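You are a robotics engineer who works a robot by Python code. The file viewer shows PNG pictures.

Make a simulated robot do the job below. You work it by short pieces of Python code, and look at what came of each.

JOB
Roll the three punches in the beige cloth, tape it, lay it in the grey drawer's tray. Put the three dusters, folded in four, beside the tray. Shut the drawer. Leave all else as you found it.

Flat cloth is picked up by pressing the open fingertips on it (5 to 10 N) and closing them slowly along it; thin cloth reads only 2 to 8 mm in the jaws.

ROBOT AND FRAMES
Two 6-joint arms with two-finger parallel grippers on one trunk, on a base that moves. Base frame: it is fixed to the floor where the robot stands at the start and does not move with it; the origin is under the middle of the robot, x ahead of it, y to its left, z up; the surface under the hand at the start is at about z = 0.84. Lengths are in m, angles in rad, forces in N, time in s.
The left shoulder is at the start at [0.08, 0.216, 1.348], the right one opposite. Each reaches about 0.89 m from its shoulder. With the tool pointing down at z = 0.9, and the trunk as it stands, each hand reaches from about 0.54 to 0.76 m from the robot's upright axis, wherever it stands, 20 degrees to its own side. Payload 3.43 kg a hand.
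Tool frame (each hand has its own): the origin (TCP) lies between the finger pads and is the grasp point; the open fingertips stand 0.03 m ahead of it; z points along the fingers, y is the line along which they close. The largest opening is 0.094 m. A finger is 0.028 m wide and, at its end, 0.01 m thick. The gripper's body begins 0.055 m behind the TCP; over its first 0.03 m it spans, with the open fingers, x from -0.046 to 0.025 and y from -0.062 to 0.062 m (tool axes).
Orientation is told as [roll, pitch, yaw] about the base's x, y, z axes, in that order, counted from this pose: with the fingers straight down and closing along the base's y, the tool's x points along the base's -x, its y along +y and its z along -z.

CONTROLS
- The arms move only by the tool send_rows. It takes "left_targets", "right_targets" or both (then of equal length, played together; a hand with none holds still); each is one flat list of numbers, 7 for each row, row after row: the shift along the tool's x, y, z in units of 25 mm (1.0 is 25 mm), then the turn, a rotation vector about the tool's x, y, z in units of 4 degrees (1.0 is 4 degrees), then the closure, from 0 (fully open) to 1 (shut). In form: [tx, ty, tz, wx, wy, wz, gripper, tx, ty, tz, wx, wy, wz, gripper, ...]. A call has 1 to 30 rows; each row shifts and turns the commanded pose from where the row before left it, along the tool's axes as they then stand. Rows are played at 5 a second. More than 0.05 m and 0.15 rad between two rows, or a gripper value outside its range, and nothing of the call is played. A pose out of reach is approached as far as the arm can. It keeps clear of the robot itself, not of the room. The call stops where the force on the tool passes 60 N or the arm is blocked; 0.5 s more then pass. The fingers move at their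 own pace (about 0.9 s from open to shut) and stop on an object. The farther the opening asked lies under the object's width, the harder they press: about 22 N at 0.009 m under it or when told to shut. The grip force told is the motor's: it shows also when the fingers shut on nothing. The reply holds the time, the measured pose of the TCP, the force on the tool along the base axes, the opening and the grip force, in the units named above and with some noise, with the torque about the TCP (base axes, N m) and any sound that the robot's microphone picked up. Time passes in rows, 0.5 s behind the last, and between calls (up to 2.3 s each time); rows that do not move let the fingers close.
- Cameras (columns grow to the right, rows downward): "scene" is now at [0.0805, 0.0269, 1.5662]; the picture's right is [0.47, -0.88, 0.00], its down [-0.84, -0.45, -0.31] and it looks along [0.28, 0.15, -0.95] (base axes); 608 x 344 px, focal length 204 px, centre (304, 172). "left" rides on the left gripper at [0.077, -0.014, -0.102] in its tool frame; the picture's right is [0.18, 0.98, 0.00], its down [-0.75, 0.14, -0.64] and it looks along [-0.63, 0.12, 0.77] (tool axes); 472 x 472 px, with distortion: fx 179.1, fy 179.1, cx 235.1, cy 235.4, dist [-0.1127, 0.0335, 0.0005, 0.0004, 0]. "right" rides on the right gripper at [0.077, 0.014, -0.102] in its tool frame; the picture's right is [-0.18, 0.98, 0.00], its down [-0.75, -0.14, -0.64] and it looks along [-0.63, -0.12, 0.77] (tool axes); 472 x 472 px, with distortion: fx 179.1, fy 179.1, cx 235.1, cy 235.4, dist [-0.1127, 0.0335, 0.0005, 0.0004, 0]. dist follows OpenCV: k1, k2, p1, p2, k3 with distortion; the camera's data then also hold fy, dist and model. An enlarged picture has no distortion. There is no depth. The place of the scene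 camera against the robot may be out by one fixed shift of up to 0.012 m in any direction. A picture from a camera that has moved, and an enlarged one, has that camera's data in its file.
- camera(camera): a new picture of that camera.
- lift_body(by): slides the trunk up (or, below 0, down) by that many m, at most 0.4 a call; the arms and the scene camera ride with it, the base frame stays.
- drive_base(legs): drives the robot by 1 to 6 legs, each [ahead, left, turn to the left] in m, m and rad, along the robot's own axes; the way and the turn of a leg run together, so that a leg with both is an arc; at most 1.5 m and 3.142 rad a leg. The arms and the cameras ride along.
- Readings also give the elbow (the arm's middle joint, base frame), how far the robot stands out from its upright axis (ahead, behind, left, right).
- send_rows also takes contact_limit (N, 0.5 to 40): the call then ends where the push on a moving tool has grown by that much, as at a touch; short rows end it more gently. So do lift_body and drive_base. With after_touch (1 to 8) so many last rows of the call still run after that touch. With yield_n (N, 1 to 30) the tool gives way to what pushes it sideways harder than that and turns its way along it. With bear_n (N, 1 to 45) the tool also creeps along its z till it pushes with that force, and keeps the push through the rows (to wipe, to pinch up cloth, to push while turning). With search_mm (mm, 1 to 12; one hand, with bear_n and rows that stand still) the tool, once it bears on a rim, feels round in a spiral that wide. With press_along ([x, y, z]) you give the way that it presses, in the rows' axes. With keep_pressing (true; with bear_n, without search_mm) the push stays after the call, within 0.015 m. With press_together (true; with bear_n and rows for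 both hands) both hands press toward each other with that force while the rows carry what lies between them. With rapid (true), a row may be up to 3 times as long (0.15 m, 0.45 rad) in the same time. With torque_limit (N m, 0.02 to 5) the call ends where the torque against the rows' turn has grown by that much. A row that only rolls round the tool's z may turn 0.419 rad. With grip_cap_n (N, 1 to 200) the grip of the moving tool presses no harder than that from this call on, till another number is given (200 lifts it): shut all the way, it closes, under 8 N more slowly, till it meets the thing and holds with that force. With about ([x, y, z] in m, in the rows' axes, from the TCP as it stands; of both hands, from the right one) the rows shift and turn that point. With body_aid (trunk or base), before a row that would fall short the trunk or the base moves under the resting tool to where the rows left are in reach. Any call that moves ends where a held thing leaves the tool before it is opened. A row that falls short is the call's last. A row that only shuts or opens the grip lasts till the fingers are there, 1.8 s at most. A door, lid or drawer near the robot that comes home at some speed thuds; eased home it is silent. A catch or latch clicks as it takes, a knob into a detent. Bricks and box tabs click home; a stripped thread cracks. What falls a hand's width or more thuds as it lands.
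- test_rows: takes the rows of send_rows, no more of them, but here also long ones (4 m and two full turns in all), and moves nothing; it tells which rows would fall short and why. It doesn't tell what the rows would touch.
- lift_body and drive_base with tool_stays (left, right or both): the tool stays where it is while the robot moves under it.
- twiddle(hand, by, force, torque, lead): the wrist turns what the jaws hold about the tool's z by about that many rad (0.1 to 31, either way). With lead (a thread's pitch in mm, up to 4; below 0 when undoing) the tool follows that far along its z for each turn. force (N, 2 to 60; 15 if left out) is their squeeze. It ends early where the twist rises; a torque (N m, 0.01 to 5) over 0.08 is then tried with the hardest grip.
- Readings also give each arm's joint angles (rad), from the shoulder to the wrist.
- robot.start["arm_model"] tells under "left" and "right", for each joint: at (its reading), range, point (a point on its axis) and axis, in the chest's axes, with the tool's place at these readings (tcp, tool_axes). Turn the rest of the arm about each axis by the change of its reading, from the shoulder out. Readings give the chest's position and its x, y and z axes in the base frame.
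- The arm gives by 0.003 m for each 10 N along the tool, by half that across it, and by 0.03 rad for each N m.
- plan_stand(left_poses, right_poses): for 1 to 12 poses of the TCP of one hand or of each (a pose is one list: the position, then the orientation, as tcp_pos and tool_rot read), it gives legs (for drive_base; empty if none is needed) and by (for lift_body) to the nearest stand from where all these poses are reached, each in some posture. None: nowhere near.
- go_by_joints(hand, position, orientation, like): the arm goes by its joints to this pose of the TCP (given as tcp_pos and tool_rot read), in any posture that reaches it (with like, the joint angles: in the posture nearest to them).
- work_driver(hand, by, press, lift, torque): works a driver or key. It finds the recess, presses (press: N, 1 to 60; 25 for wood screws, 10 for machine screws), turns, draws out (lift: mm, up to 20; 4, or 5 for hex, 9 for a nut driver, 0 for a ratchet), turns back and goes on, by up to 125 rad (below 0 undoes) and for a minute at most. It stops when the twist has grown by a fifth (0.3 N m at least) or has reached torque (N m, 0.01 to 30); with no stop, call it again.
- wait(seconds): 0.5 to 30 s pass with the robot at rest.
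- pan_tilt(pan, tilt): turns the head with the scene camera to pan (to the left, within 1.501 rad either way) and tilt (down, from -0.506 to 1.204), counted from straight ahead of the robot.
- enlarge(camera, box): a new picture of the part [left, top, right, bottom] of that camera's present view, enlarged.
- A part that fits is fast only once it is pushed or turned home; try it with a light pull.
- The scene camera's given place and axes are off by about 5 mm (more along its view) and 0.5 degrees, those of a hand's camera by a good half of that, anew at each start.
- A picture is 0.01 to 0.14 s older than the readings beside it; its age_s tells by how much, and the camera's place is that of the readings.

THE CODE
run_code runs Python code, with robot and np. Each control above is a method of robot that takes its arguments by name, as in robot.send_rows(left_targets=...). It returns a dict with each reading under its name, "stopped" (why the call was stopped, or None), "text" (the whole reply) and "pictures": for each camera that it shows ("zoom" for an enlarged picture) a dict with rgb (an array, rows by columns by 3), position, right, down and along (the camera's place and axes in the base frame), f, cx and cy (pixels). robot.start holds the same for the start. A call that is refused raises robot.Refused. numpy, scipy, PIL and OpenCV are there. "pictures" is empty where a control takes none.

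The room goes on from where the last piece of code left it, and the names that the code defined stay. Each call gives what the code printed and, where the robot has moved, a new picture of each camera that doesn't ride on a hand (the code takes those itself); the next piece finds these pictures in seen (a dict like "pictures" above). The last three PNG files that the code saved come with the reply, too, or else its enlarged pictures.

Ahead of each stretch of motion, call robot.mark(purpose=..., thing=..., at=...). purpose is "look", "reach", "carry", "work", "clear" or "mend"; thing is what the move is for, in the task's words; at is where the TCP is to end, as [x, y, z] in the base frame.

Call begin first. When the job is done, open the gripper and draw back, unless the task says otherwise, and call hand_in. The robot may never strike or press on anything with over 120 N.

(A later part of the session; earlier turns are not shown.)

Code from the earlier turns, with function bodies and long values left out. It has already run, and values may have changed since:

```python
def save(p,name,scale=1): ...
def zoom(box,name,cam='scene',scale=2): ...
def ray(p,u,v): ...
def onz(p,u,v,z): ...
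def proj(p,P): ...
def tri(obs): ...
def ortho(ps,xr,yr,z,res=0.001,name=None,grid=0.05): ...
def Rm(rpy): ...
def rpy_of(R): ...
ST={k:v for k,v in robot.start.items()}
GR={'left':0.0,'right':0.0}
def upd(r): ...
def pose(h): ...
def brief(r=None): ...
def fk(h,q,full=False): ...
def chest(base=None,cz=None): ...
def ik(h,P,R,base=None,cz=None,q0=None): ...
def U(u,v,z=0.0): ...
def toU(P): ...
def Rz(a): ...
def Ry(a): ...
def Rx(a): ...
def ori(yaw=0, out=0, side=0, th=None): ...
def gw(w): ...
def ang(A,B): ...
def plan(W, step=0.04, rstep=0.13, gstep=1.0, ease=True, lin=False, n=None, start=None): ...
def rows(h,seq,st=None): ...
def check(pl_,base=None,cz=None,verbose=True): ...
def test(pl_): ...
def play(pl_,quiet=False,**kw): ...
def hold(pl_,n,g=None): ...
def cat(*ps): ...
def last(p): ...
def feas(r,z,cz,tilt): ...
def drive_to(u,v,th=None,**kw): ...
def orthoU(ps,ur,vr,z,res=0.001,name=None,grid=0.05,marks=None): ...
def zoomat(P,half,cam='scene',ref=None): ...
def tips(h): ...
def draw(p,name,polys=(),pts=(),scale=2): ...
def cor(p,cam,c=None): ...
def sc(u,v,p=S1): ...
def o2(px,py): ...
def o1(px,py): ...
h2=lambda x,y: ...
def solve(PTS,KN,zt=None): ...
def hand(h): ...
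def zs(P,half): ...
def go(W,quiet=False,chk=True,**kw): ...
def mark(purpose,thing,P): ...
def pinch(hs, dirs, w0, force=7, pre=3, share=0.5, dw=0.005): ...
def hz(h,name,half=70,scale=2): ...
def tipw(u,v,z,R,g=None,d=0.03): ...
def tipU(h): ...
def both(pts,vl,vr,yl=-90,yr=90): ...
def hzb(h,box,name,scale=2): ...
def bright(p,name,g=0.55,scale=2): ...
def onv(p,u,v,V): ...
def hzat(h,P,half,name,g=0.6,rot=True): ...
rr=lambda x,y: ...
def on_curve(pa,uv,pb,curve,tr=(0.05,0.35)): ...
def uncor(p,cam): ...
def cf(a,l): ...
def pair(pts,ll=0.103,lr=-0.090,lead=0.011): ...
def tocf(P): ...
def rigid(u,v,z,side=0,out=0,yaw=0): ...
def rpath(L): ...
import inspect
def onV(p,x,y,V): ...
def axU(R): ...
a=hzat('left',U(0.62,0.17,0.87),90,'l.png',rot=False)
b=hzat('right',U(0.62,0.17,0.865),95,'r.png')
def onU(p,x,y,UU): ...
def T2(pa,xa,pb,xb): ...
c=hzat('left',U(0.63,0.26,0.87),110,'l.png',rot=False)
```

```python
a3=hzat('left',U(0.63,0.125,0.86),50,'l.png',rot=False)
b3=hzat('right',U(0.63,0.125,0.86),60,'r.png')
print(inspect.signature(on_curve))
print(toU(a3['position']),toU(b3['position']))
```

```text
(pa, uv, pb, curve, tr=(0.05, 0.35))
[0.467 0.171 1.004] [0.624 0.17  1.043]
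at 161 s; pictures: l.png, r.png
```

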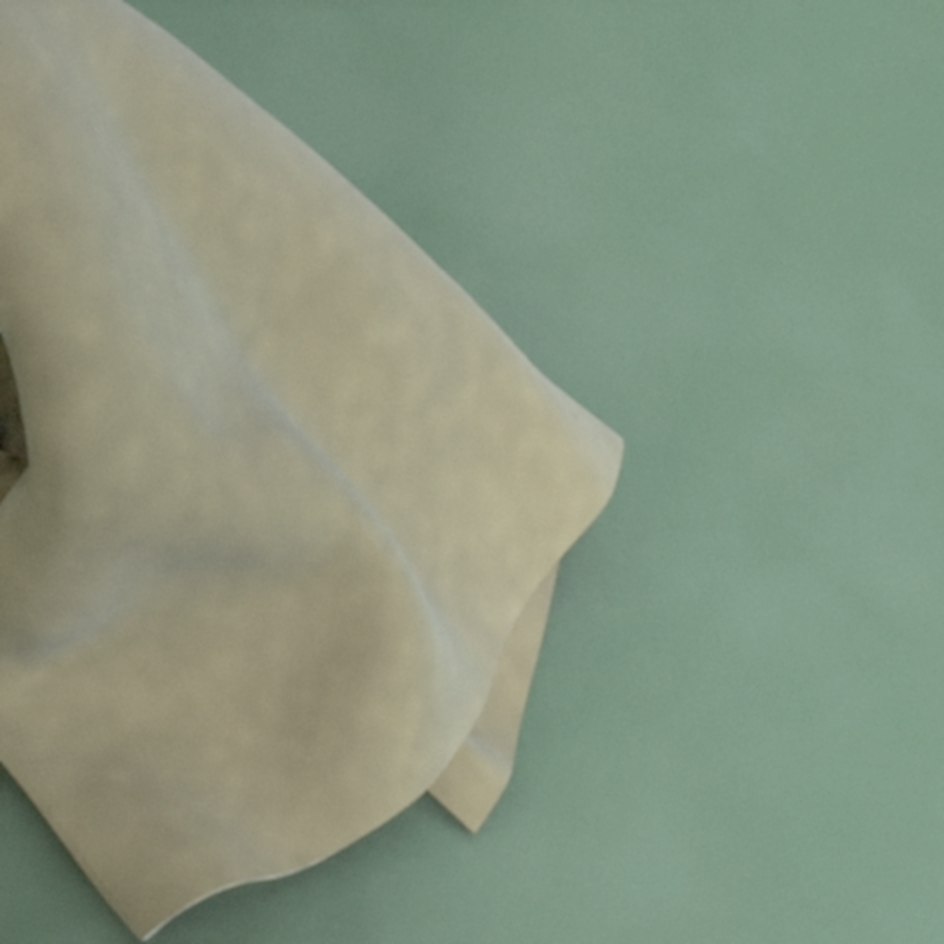

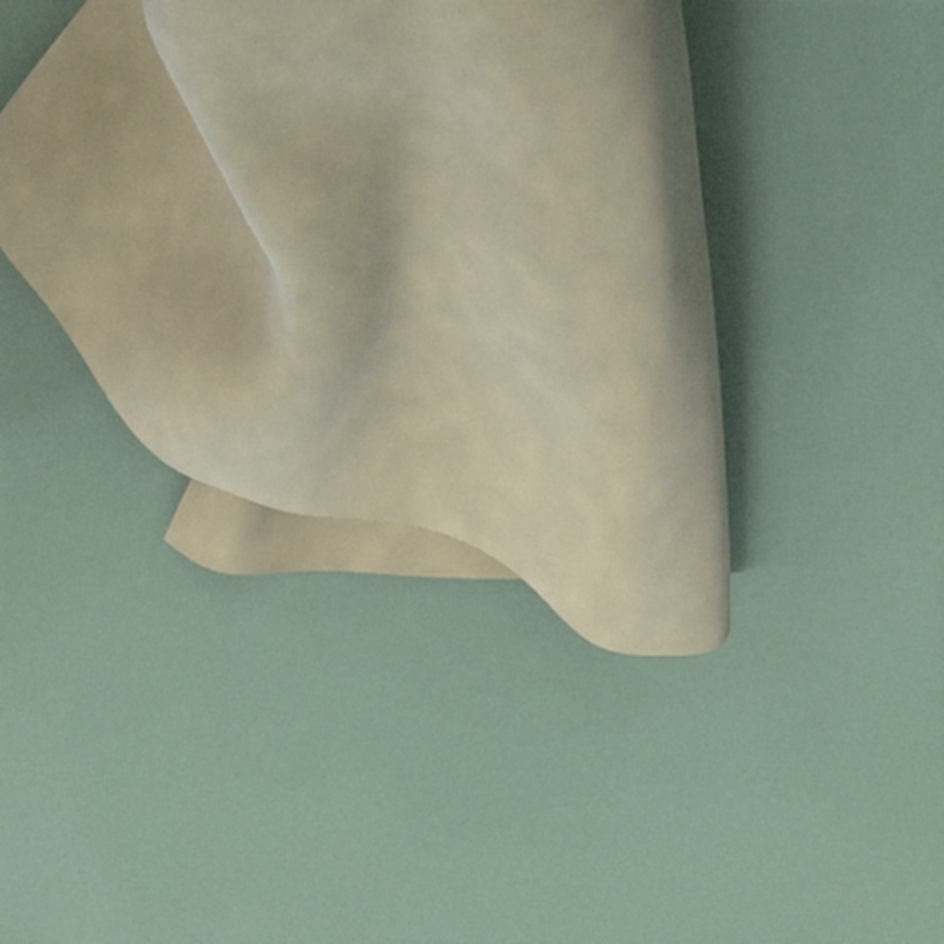

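```python
up=[(-20,170),(60,320),(150,450),(300,512),(430,530),(525,578),(610,650),(720,650)]
lo=[(165,540),(225,572),(520,578),(740,572)]
cl=[(143,940),(215,890),(315,865),(430,790),(480,715),(510,630),(560,555),(610,495),(623,440)]
def pj(p,P):
    q=proj(p,P); return np.array(q).ravel()[:2]*2
for x,y in up:
    best=[]
    for z in np.arange(0.841,0.91,0.002):
        P=onz(b3,*rr(x,y),z); q=pj(a3,P)
        C=np.array(cl,float); d=min(np.linalg.norm(q-(C[i]+np.clip(np.dot(q-C[i],C[i+1]-C[i])/np.sum((C[i+1]-C[i])**2),0,1)*(C[i+1]-C[i]))) for i in range(len(C)-1))
        best.append((d,z,toU(P)))
    best.sort(key=lambda t:t[0]); print(x,y,[(round(d,1),round(z,3)) for d,z,_ in best[:4]],best[0][2])
C=np.array([toU(onz(b3,*rr(x,y),0.85)) for x,y in up]); print(C, np.linalg.norm(np.diff(C,axis=0),axis=1).sum())
C=np.array([toU(onz(b3,*rr(x,y),0.842)) for x,y in lo]); print(C, np.linalg.norm(np.diff(C,axis=0),axis=1).sum())
```

```text
-20 170 [(np.float64(3.6), np.float64(0.843)), (np.float64(5.6), np.float64(0.841)), (np.float64(13.0), np.float64(0.845)), (np.float64(22.6), np.float64(0.847))] [0.571 0.159 0.843]
60 320 [(np.float64(1.6), np.float64(0.845)), (np.float64(9.9), np.float64(0.843)), (np.float64(13.4), np.float64(0.847)), (np.float64(21.2), np.float64(0.841))] [0.582 0.141 0.845]
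150 450 [(np.float64(1.2), np.float64(0.847)), (np.float64(8.3), np.float64(0.849)), (np.float64(10.5), np.float64(0.845)), (np.float64(18.0), np.float64(0.851))] [0.594 0.128 0.847]
300 512 [(np.float64(2.4), np.float64(0.845)), (np.float64(2.7), np.float64(0.843)), (np.float64(5.2), np.float64(0.847)), (np.float64(7.8), np.float64(0.849))] [0.611 0.119 0.845]
430 530 [(np.float64(0.1), np.float64(0.843)), (np.float64(2.2), np.float64(0.841)), (np.float64(2.6), np.float64(0.845)), (np.float64(7.6), np.float64(0.847))] [0.626 0.115 0.843]
525 578 [(np.float64(2.1), np.float64(0.847)), (np.float64(2.9), np.float64(0.845)), (np.float64(7.2), np.float64(0.849)), (np.float64(7.9), np.float64(0.843))] [0.637 0.11  0.847]
610 650 [(np.float64(2.0), np.float64(0.851)), (np.float64(4.3), np.float64(0.853)), (np.float64(5.8), np.float64(0.855)), (np.float64(7.1), np.float64(0.857))] [0.645 0.104 0.851]
720 650 [(np.float64(0.5), np.float64(0.841)), (np.float64(0.7), np.float64(0.843)), (np.float64(1.9), np.float64(0.845)), (np.float64(3.1), np.float64(0.847))] [0.659 0.098 0.841]
[[0.573 0.159 0.85 ]
 [0.583 0.142 0.85 ]
 [0.594 0.128 0.85 ]
 [0.611 0.12  0.85 ]
 [0.626 0.116 0.85 ]
 [0.637 0.111 0.85 ]
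 [0.645 0.103 0.85 ]
 [0.658 0.102 0.85 ]] 0.10786236119448188
[[0.594 0.118 0.842]
 [0.601 0.114 0.842]
 [0.637 0.108 0.842]
 [0.663 0.105 0.842]] 0.07074462676476301
at 161 s; pictures: none, as the robot has not moved
```

```python
P,R=pose('right')[:2]
t0=tipU('right'); print(t0, axU(R))
from scipy.spatial.transform import Rotation as Rot
def rotU(axis,deg):
    ax={'u':U(1,0,0)-U(0,0,0),'v':U(0,1,0)-U(0,0,0),'z':np.array([0,0,1.])}[axis]
    return Rot.from_rotvec(ax*np.radians(deg)).as_matrix()
R1=rotU('v',-5)@R
print(axU(R1))
W={'right':[tipw(t0[0]+0.02,t0[1],t0[2]+0.018,R,1.0),tipw(t0[0]+0.06,t0[1],t0[2]+0.018,R1,1.0)]}
p=plan(W,step=0.015)
print(check(p)); test(p)
```

```text
[0.638 0.223 0.897] [[ 0.047 -0.999  0.026]
 [-0.98  -0.051 -0.193]
 [ 0.194 -0.017 -0.981]]
[[ 0.03  -0.993  0.112]
 [-0.98  -0.051 -0.193]
 [ 0.197 -0.104 -0.975]]
right 6 rows; worst 0.0 qmin [-0.45  0.61  0.    0.83 -0.22 -1.71 -1.21] qmax [-0.42  0.74  0.    1.04 -0.19 -1.55 -1.2 ] elbow zmin 1.147
{'right': 1.3120060397866182e-08}
every row is in reach
at 161 s; pictures: scene
```

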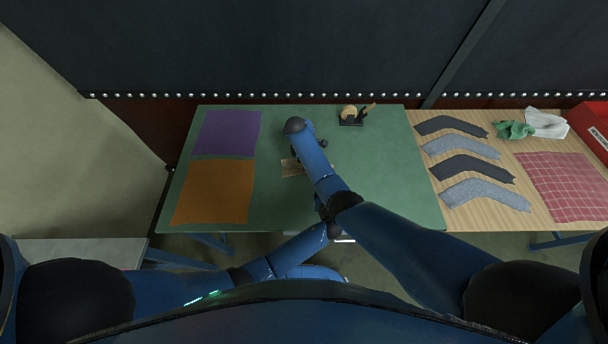

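```python
mark('work','beige cloth roll',W['right'][-1][0])
r=play(p)
a=hzat('left',U(0.66,0.21,0.87),100,'l.png',rot=False)
b=hzat('right',U(0.665,0.16,0.865),95,'r.png')
```

```text
t=162.5 stop=None base=[0.0203, 0.2529, 0.126] chestz=1.4225
 left: p=[0.4835, 0.222, 0.8881] rot=[0.007, 1.014, -2.998] F=[2.1, 3.2, -1.4] w=0.0496 g=0.1 q=[-0.99, 0.054, 0.0, 1.424, -0.976, -1.037, -1.81]
 right: p=[0.6576, 0.3205, 0.9441] rot=[-0.105, 0.195, 1.742] F=[-2.3, -0.7, -8.3] w=0.0324 g=20.6 q=[-0.415, 0.738, 0.0, 0.841, -0.22, -1.552, -1.206]
  | right joints allow a turn about the tool's z of: [4.189, -1.745]
at 162 s; pictures: scene, l.png, r.png
```

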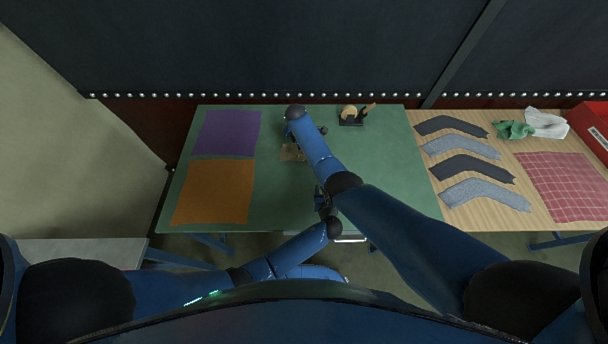

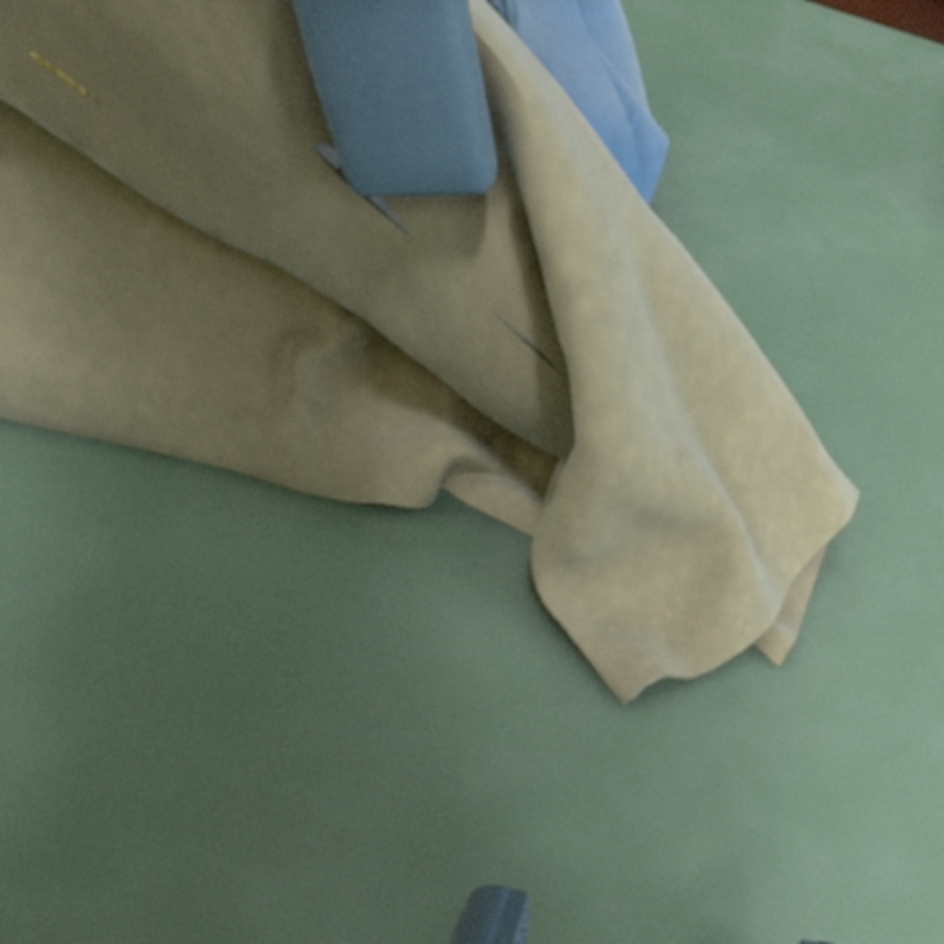

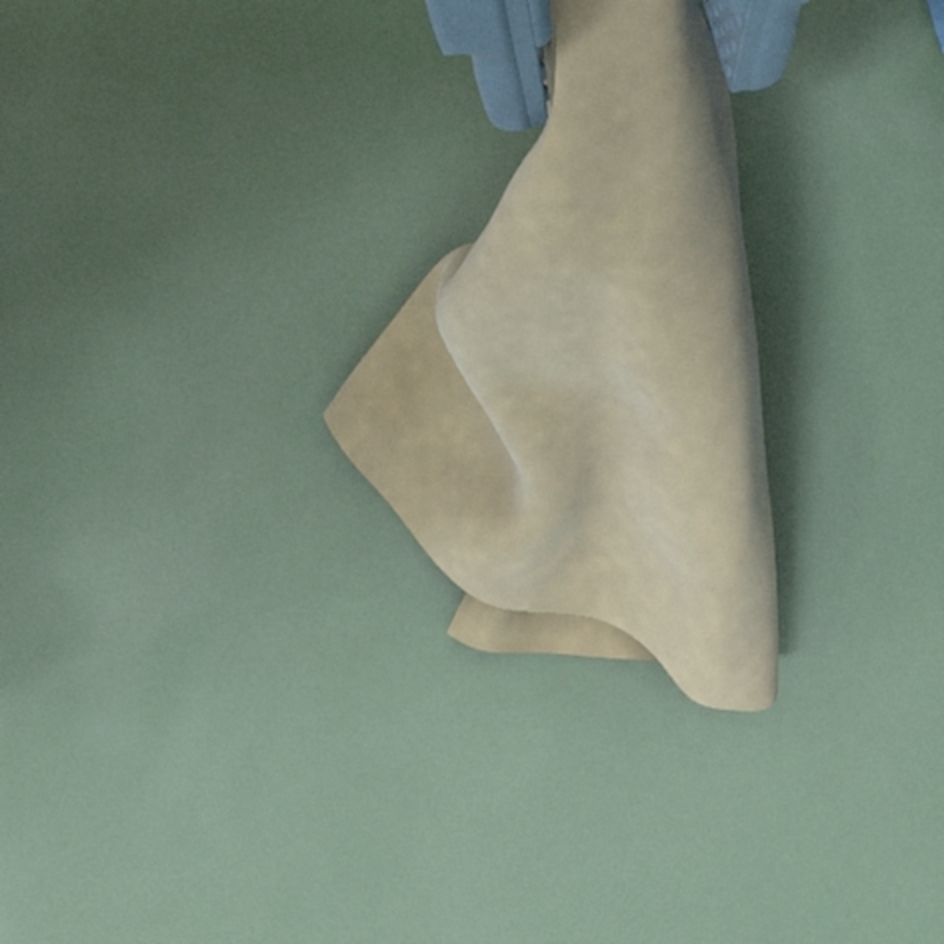

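```python
print(tipU('right'))
for x,y in [(320,145),(410,235),(495,315),(560,375),(30,55),(90,95),(0,100),(240,250),(460,405),(560,455)]:
    print(x,y,onU(a,*h2(x,y),0.682),onU(a,*h2(x,y),0.69))
for nm,xa,xb in [('corner',(627,703),(323,415)),('tail corner',(779,665),(447,632)),('top right',(857,495),(772,705))]:
    o=T2(a,h2(*xa),b,rr(*xb)); print(nm,toU(o[0]),np.round(o[1],4)*1000)
for x,y in [(0,420),(300,490),(430,505),(440,487),(530,535)]:
    print('tail edge',toU(onz(a,*h2(x,y),0.842)))
pl=hand('left'); bright(pl,'l0.png',0.7)
ps=zs(U(0.68,0.25,0.87),40); save(ps,'s.png',1)
```

```text
[0.698 0.223 0.915]
320 145 [0.682 0.243 0.911] [0.69  0.245 0.907]
410 235 [0.682 0.227 0.901] [0.69  0.229 0.898]
495 315 [0.682 0.21  0.892] [0.69  0.211 0.888]
560 375 [0.682 0.195 0.884] [0.69  0.196 0.879]
30 55 [0.682 0.294 0.912] [0.69  0.299 0.908]
90 95 [0.682 0.285 0.909] [0.69  0.29  0.905]
0 100 [0.682 0.304 0.905] [0.69  0.308 0.901]
240 250 [0.682 0.264 0.891] [0.69  0.267 0.887]
460 405 [0.682 0.219 0.873] [0.69  0.221 0.868]
560 455 [0.682 0.194 0.867] [0.69  0.195 0.862]
corner [0.632 0.168 0.842] [0.3 0.3]
tail corner [0.658 0.126 0.841] [0.5 0.5]
top right [0.721 0.108 0.851] [0.5 0.5]
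tail edge [0.683 0.341 0.842]
tail edge [0.682 0.265 0.842]
tail edge [0.688 0.231 0.842]
tail edge [0.696 0.229 0.842]
tail edge [0.685 0.202 0.842]
at 162 s; pictures: l0.png, s.png
```

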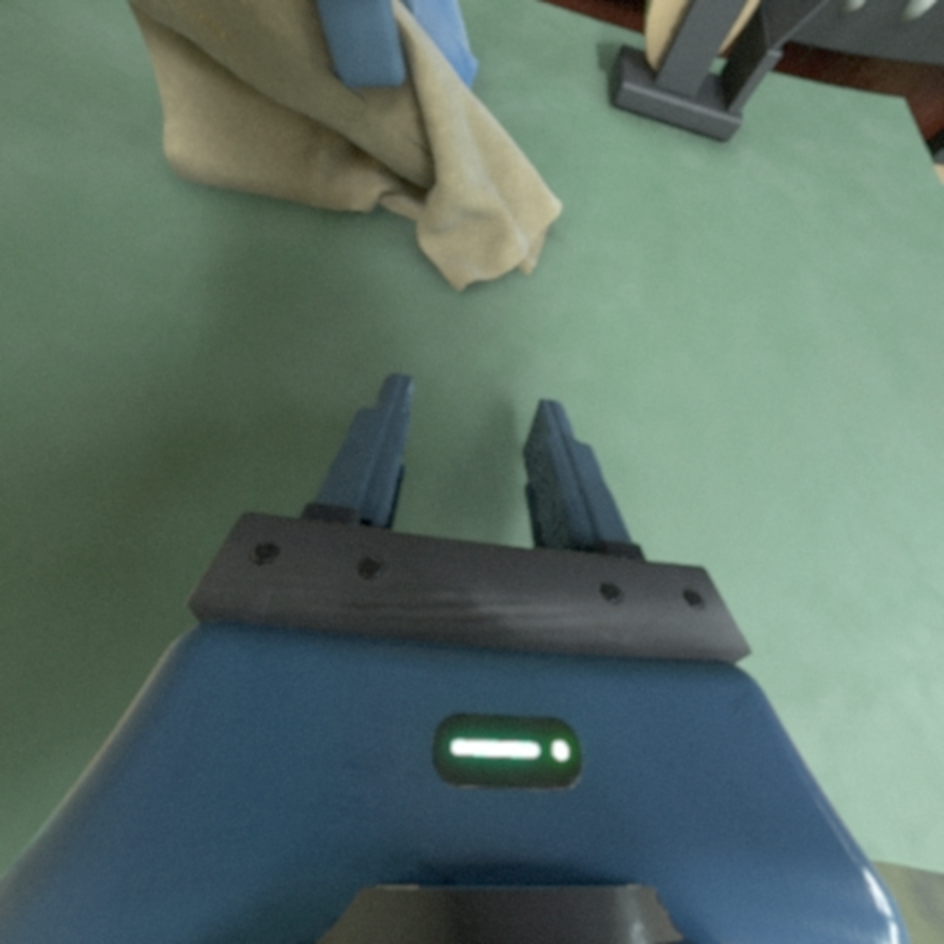

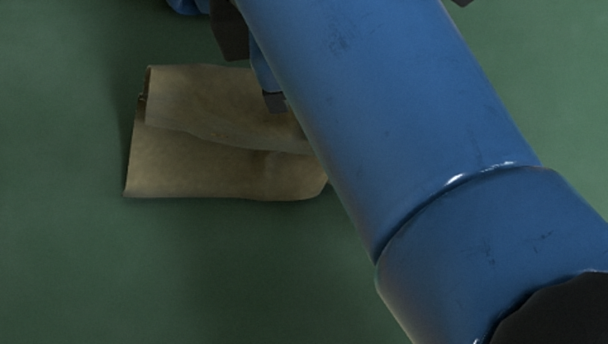

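```python
P,R=pose('right')[:2]
R2=rotU('v',-6)@R
R3=rotU('u',6)@R2
print(axU(R3))
W={'right':[tipw(0.725,0.227,0.895,R2,1.0),tipw(0.738,0.231,0.880,R3,1.0),tipw(0.716,0.232,0.864,R3,1.0)]}
p=plan(W,step=0.012)
print(check(p)); test(p)
```

```text
[[ 0.015 -0.977  0.213]
 [-0.996 -0.034 -0.088]
 [ 0.093 -0.211 -0.973]]
right 8 rows; worst 0.0 qmin [-0.42  0.73  0.    0.53 -0.26 -1.51 -1.19] qmax [-0.39  0.84  0.    0.81 -0.17 -1.19 -1.15] elbow zmin 1.178
{'right': 1.1160207140590315e-08}
every row is in reach
at 162 s; pictures: scene
```

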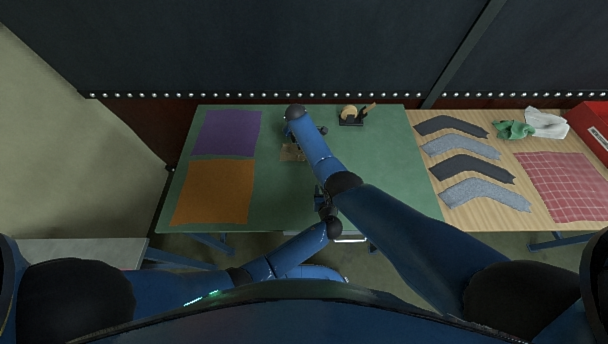

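```python
mark('carry','beige cloth roll',W['right'][-1][0])
r=play(p,contact_limit=18)
print(tipU('right'))
a=hzat('left',U(0.70,0.23,0.865),85,'l.png',rot=False)
b=hzat('right',U(0.70,0.17,0.855),110,'r.png')
```

```text
t=165.5 stop=stopped in row 7 (right hand): the held thing left the tool; the commanded pose is now the measured one base=[0.0202, 0.2529, 0.126] chestz=1.4224
 left: p=[0.4831, 0.2221, 0.8882] rot=[0.007, 1.016, -2.999] F=[2.4, 2.5, -1.3] w=0.0496 g=0.0 q=[-0.99, 0.054, 0.0, 1.424, -0.976, -1.037, -1.81]
 right: p=[0.6844, 0.329, 0.8987] rot=[-0.215, 0.103, 1.719] F=[0.5, 0.1, 1.9] w=0.0124 g=0.1 q=[-0.387, 0.798, 0.0, 0.578, -0.183, -1.215, -1.162]
  | right joints allow a turn about the tool's z of: [4.014, -1.745]
  | stopped in row 7 (right hand): the held thing left the tool; the commanded pose is now the measured one
[0.729 0.231 0.87 ]
at 166 s; pictures: scene, l.png, r.png
```

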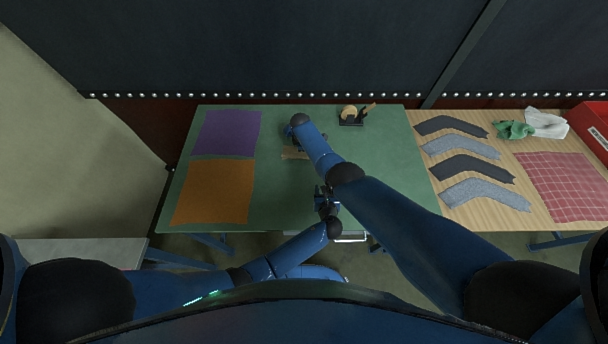

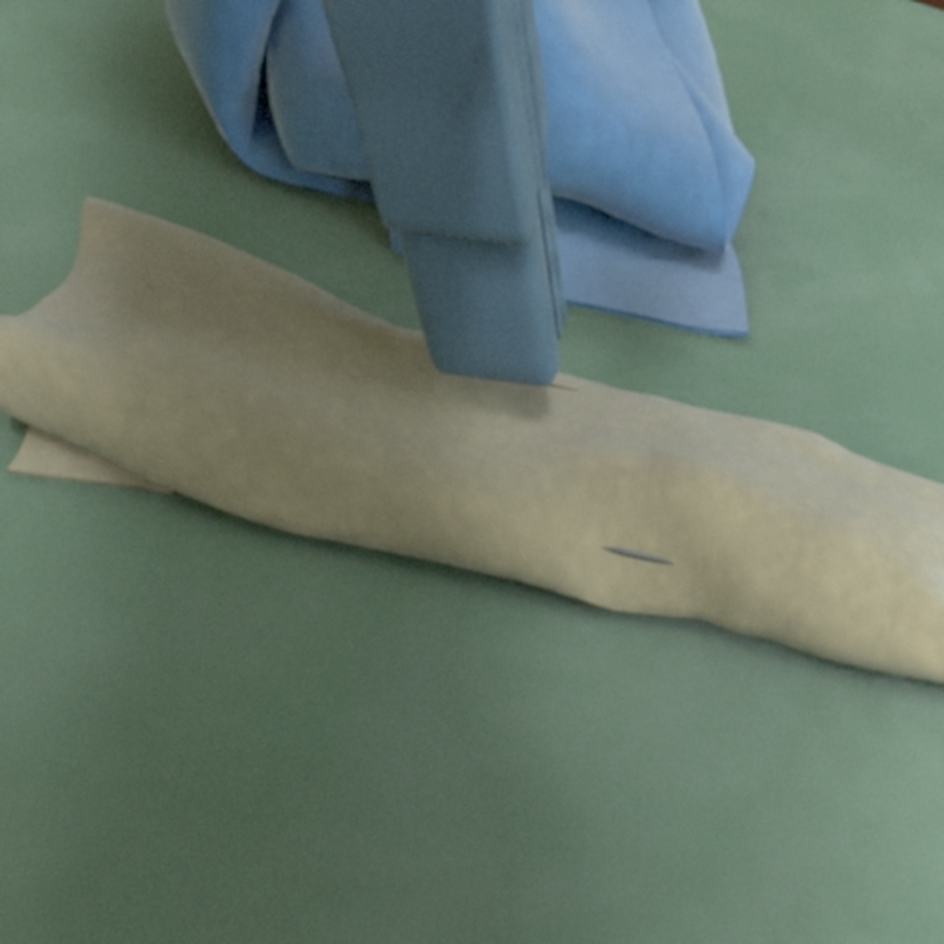

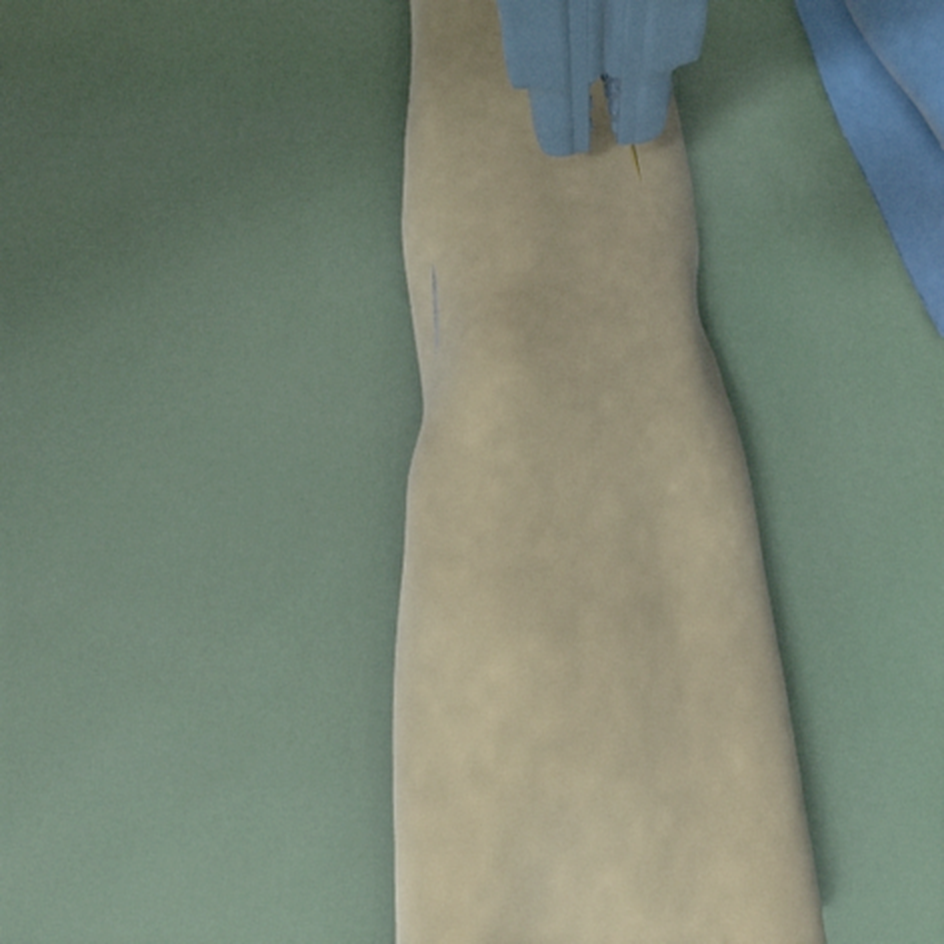

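```python
pl=hand('left'); bright(pl,'l0.png',0.7)
b=hzat('right',U(0.72,0.11,0.85),80,'r.png')
ps=zs(U(0.72,0.27,0.86),35); save(ps,'s.png',1)
```

```text
at 166 s; pictures: l0.png, r.png, s.png
```

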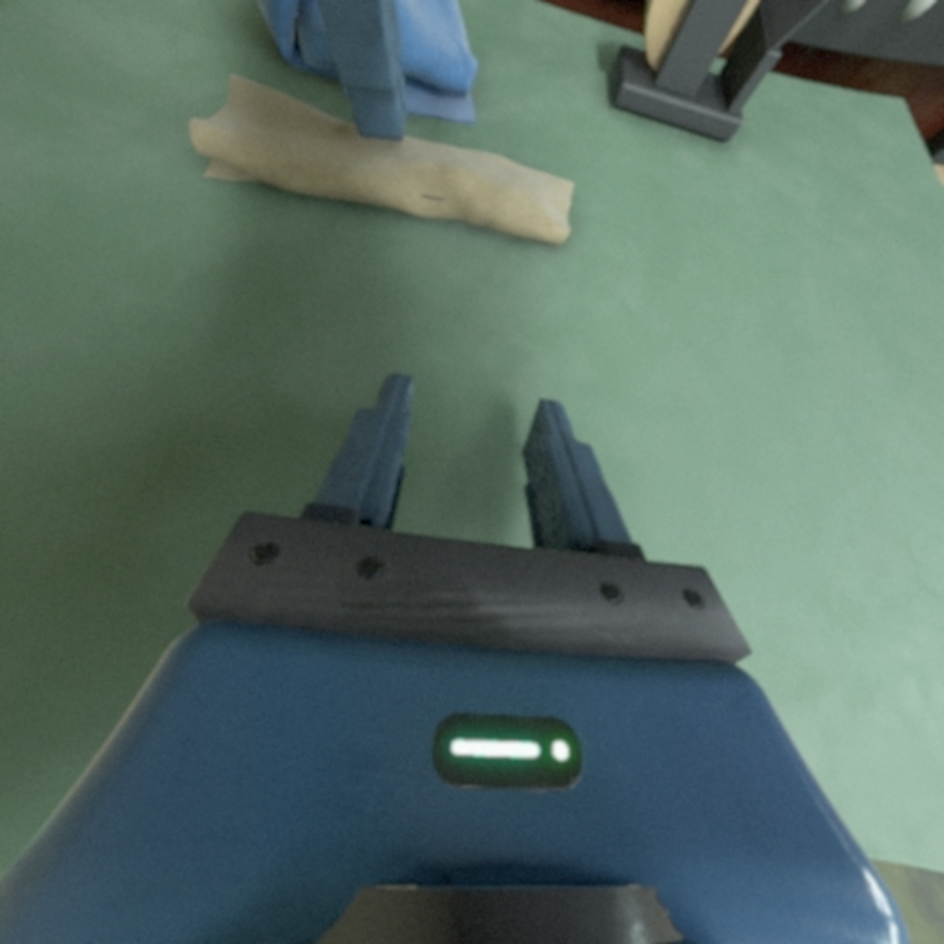

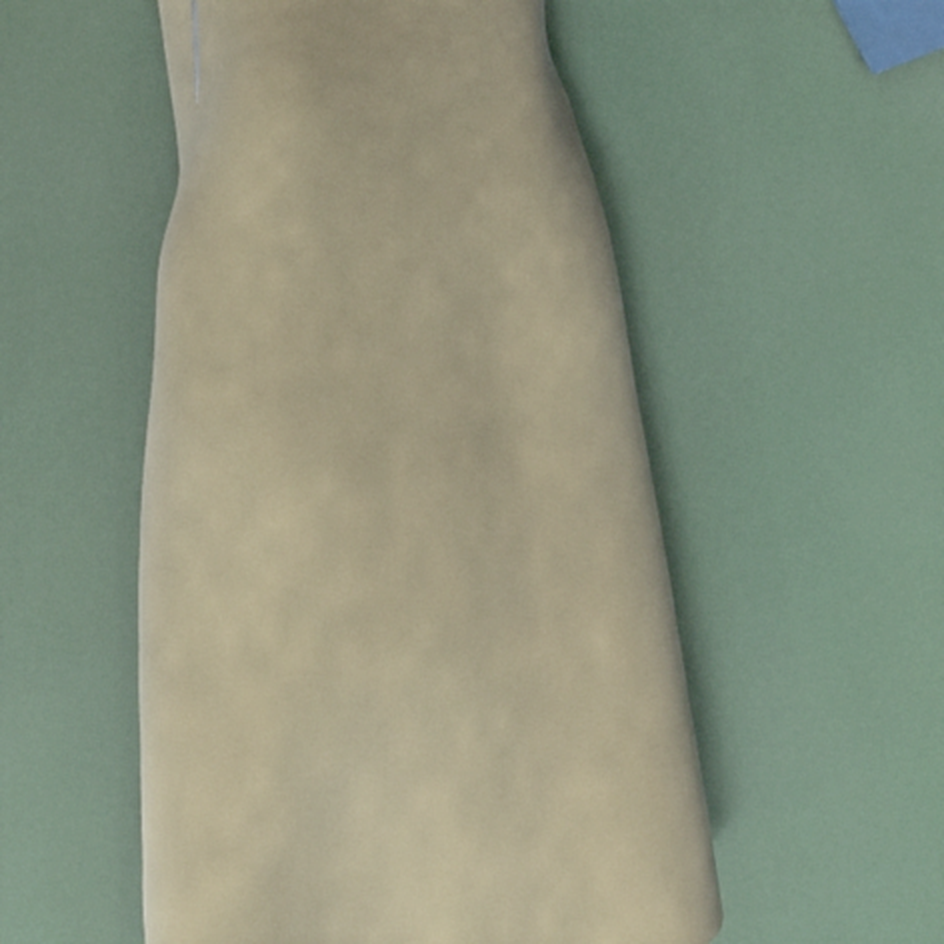

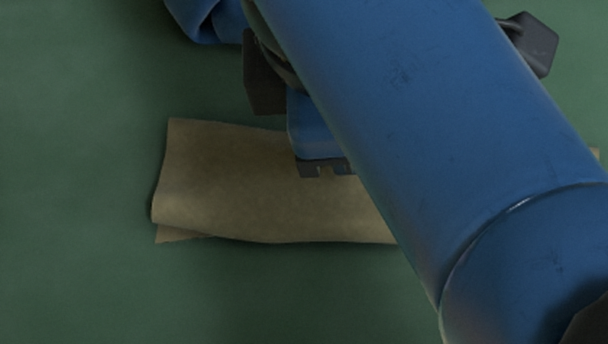

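```python
GR['right']=gw(0.0124)
for x,y in [(168,118),(152,215),(156,243),(240,125),(240,243),(390,243)]:
    print(toU(onz(ps,x,y,0.85)))
for x,y in [(572,183),(567,238),(490,153),(440,218),(233,76),(192,125),(205,177)]:
    print('l',toU(onz(pl,*h2(x,y),0.85)))
W={'left':[tipw(0.53,0.24,0.895,ori(-160,48,-8),gw(0.06)),
           tipw(0.60,0.35,0.905,ori(-120,22,-28),gw(0.07)),
           tipw(0.715,0.365,0.872,ori(-90,0,-48),gw(0.08))],
   'right':[tipw(0.725,0.20,0.905,ori(92,10,0),gw(0.03)),
            tipw(0.722,0.10,0.905,ori(90,6,25),gw(0.06)),
            tipw(0.72,0.07,0.872,ori(90,0,48),gw(0.08))]}
p=plan(W)
print(check(p)); test(p)
```

```text
[0.769 0.336 0.85 ]
[0.704 0.342 0.85 ]
[0.686 0.339 0.85 ]
[0.764 0.296 0.85 ]
[0.686 0.294 0.85 ]
[0.686 0.214 0.85 ]
l [0.752 0.098 0.85 ]
l [0.69  0.103 0.85 ]
l [0.763 0.161 0.85 ]
l [0.682 0.187 0.85 ]
l [0.778 0.343 0.85 ]
l [0.721 0.349 0.85 ]
l [0.679 0.328 0.85 ]
  short left 18 0.0147 [ 0.14  0.87  0.    0.22  0.85 -1.29 -2.01]
left 19 rows; worst 0.0147 qmin [-0.96 -0.18  0.    0.22 -0.92 -1.51 -2.05] qmax [ 0.14  0.87  0.    1.92  0.85 -1.   -1.81] elbow zmin 1.058
  short right 16 0.0098 [ 0.18  0.91  0.    0.22  0.75 -1.32 -2.01]
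  short right 17 0.0209 [ 0.2   0.9   0.    0.22  0.8  -1.32 -2.05]
  short right 18 0.026 [ 0.21  0.89  0.    0.22  0.82 -1.32 -2.06]
right 19 rows; worst 0.026 qmin [-0.38  0.63  0.    0.22 -0.16 -1.48 -2.06] qmax [ 0.21  0.91  0.    1.    0.82 -1.26 -1.18] elbow zmin 1.151
{'left': 0.014708258745187806, 'right': 0.02595967650060905}
left hand would fall short: row 19 (row 19: the arm is stretched; short by 0.012 m and 0.052 rad; the last pose is in reach with the trunk moved by -0.15 m; with body_aid the robot looks for a place from which the rows are in reach)
right hand would fall short: row 17, 18, 19 (row 17: the arm is stretched; short by 0.011 m and 0.07 rad; the last pose is in reach with the trunk moved by -0.2 m; with body_aid the robot looks for a place from which the rows are in reach)
at 166 s; pictures: scene
```

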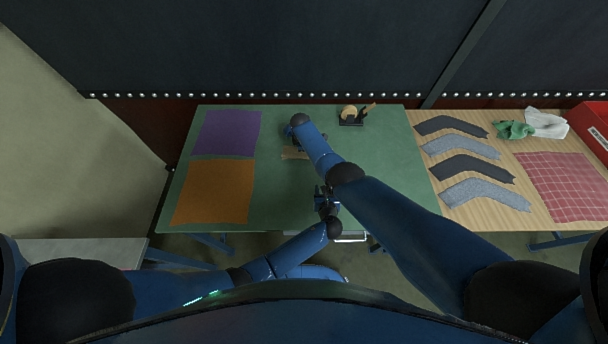

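```python
W={'left':[tipw(0.53,0.24,0.895,ori(-160,48,-8),gw(0.06)),
           tipw(0.575,0.34,0.90,ori(-120,22,-28),gw(0.07)),
           tipw(0.655,0.375,0.872,ori(-90,0,-48),gw(0.08))],
   'right':[tipw(0.72,0.20,0.905,ori(92,10,0),gw(0.03)),
            tipw(0.69,0.11,0.905,ori(90,6,25),gw(0.06)),
            tipw(0.655,0.065,0.872,ori(90,0,48),gw(0.08))]}
p=plan(W)
c=check(p); t=test(p)
if 'every row' in t['text']:
    mark('reach','ends of the beige cloth roll',U(0.725,0.375,0.89))
    play(p,True)
    print(ST['stands out'])
    r=drive_to(0.124,0.248)
    print(tipU('left'),tipU('right'))
    a=hzat('left',U(0.725,0.34,0.852),50,'l.png')
    b=hzat('right',U(0.725,0.10,0.852),50,'r.png')
    ps=zs(U(0.72,0.22,0.85),42); save(ps,'s.png',1.5)
```

```text
left 19 rows; worst 0.0 qmin [-0.96 -0.18  0.    0.78 -0.92 -1.57 -1.99] qmax [ 0.17  0.56  0.    1.92  0.82 -1.   -1.81] elbow zmin 1.058
right 19 rows; worst 0.0 qmin [-0.38  0.53  0.    0.63 -0.16 -1.58 -1.96] qmax [ 0.25  0.77  0.    1.13  0.8  -1.26 -1.18] elbow zmin 1.128
every row is in reach
[0.66, 0.37, 0.36, 0.42]
[0.724 0.382 0.871] [0.727 0.071 0.871]
at 172 s; pictures: scene, l.png, r.png, s.png
```

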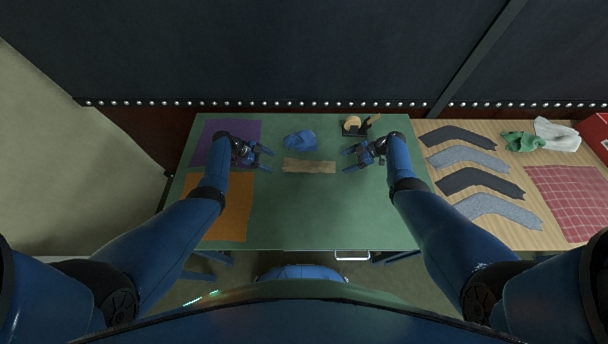

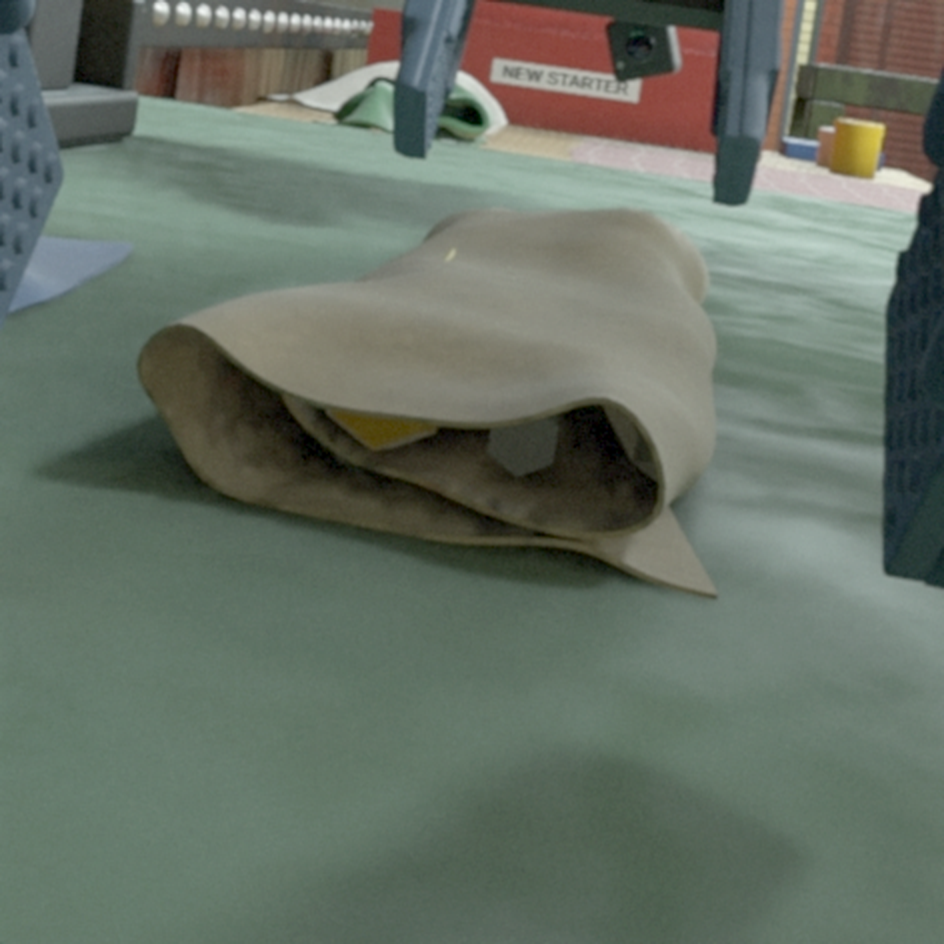

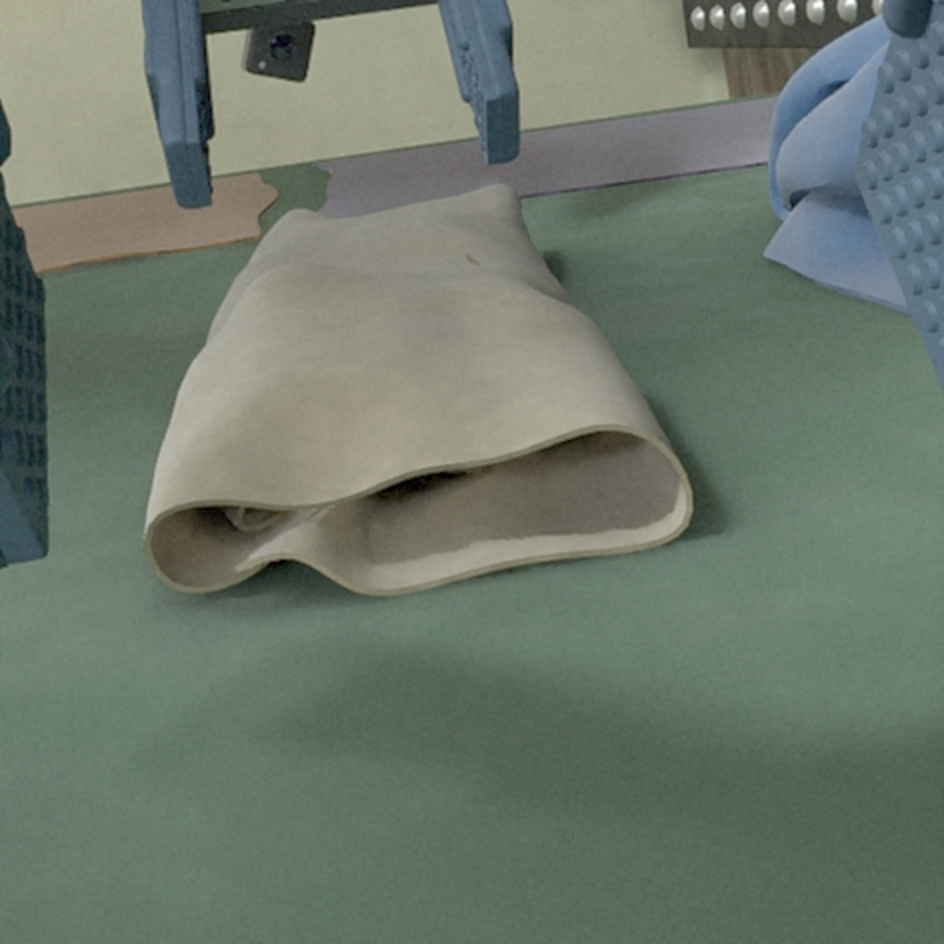

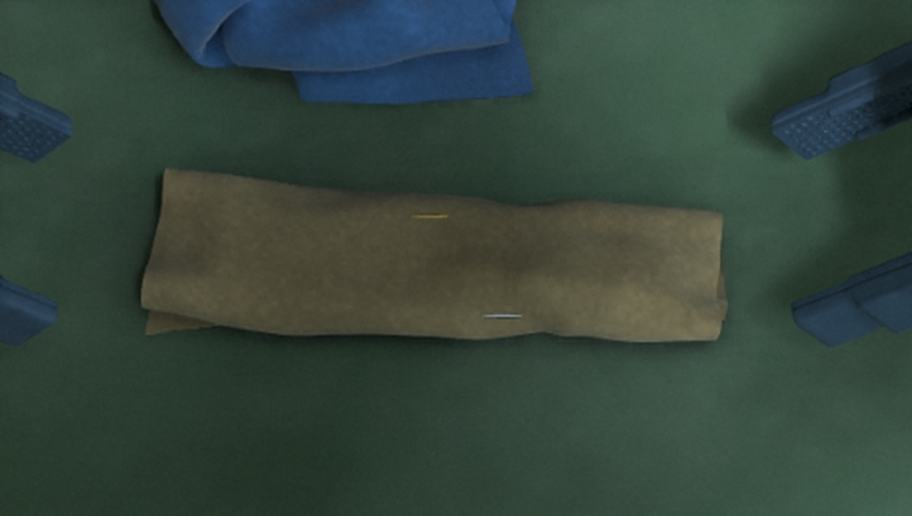

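```python
for x,y in [(165,169),(142,300),(146,334),(722,212),(718,340),(430,216),(502,316),(300,100),(533,93),(200,67)]:
    print(x,y,toU(onz(ps,x/1.5,y/1.5,0.86)),toU(onz(ps,x/1.5,y/1.5,0.842)))
print('left mouth')
for x,y in [(140,365),(185,325),(200,480),(240,500),(285,395),(340,455),(450,425),(600,402),(662,490),(600,538),(716,595)]:
    print(x,y,onV(a,*rr(x,y),0.342))
print('right mouth')
for x,y in [(692,510),(660,445),(610,428),(660,545),(500,462),(300,505),(147,535),(200,592),(275,558),(380,595)]:
    print(x,y,onV(b,*rr(x,y),0.10))
print(toU(onz(a,*rr(716,595),0.842)),toU(onz(b,*rr(380,595),0.841)),toU(onz(b,*rr(200,592),0.841)))
print(toU(tri([(a,*rr(450,254)),(b,*rr(473,259)),(ps,430/1.5,216/1.5)])[0]))
```

```text
165 169 [0.761 0.335 0.86 ] [0.773 0.336 0.842]
142 300 [0.696 0.341 0.86 ] [0.707 0.343 0.842]
146 334 [0.68  0.338 0.86 ] [0.691 0.34  0.842]
722 212 [0.742 0.099 0.86 ] [0.754 0.096 0.842]
718 340 [0.68  0.105 0.86 ] [0.69  0.102 0.842]
430 216 [0.739 0.222 0.86 ] [0.75  0.221 0.842]
502 316 [0.69  0.193 0.86 ] [0.701 0.192 0.842]
300 100 [0.798 0.278 0.86 ] [0.811 0.279 0.842]
533 93 [0.803 0.177 0.86 ] [0.816 0.175 0.842]
200 67 [0.815 0.322 0.86 ] [0.828 0.324 0.842]
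left mouth
140 365 [0.763 0.342 0.856]
185 325 [0.758 0.342 0.861]
200 480 [0.754 0.342 0.843]
240 500 [0.749 0.342 0.842]
285 395 [0.745 0.342 0.855]
340 455 [0.738 0.342 0.849]
450 425 [0.726 0.342 0.855]
600 402 [0.709 0.342 0.86 ]
662 490 [0.701 0.342 0.852]
600 538 [0.707 0.342 0.845]
716 595 [0.693 0.342 0.841]
right mouth
692 510 [0.751 0.1   0.842]
660 445 [0.748 0.1   0.85 ]
610 428 [0.742 0.1   0.853]
660 545 [0.746 0.1   0.839]
500 462 [0.729 0.1   0.851]
300 505 [0.706 0.1   0.851]
147 535 [0.689 0.1   0.85 ]
200 592 [0.694 0.1   0.843]
275 558 [0.703 0.1   0.845]
380 595 [0.714 0.1   0.839]
[0.693 0.346 0.842] [0.714 0.094 0.841] [0.693 0.106 0.841]
[0.741 0.222 0.858]
at 172 s; pictures: none, as the robot has not moved
```

```python
b4=hzat('right',U(0.706,0.105,0.847),22,'r.png',g=0.4)
b5=hzat('right',U(0.732,0.105,0.847),22,'r2.png',g=0.4)
a4=hzat('left',U(0.73,0.34,0.852),34,'l.png',g=0.4)
```

```text
at 172 s; pictures: r.png, r2.png, l.png
```

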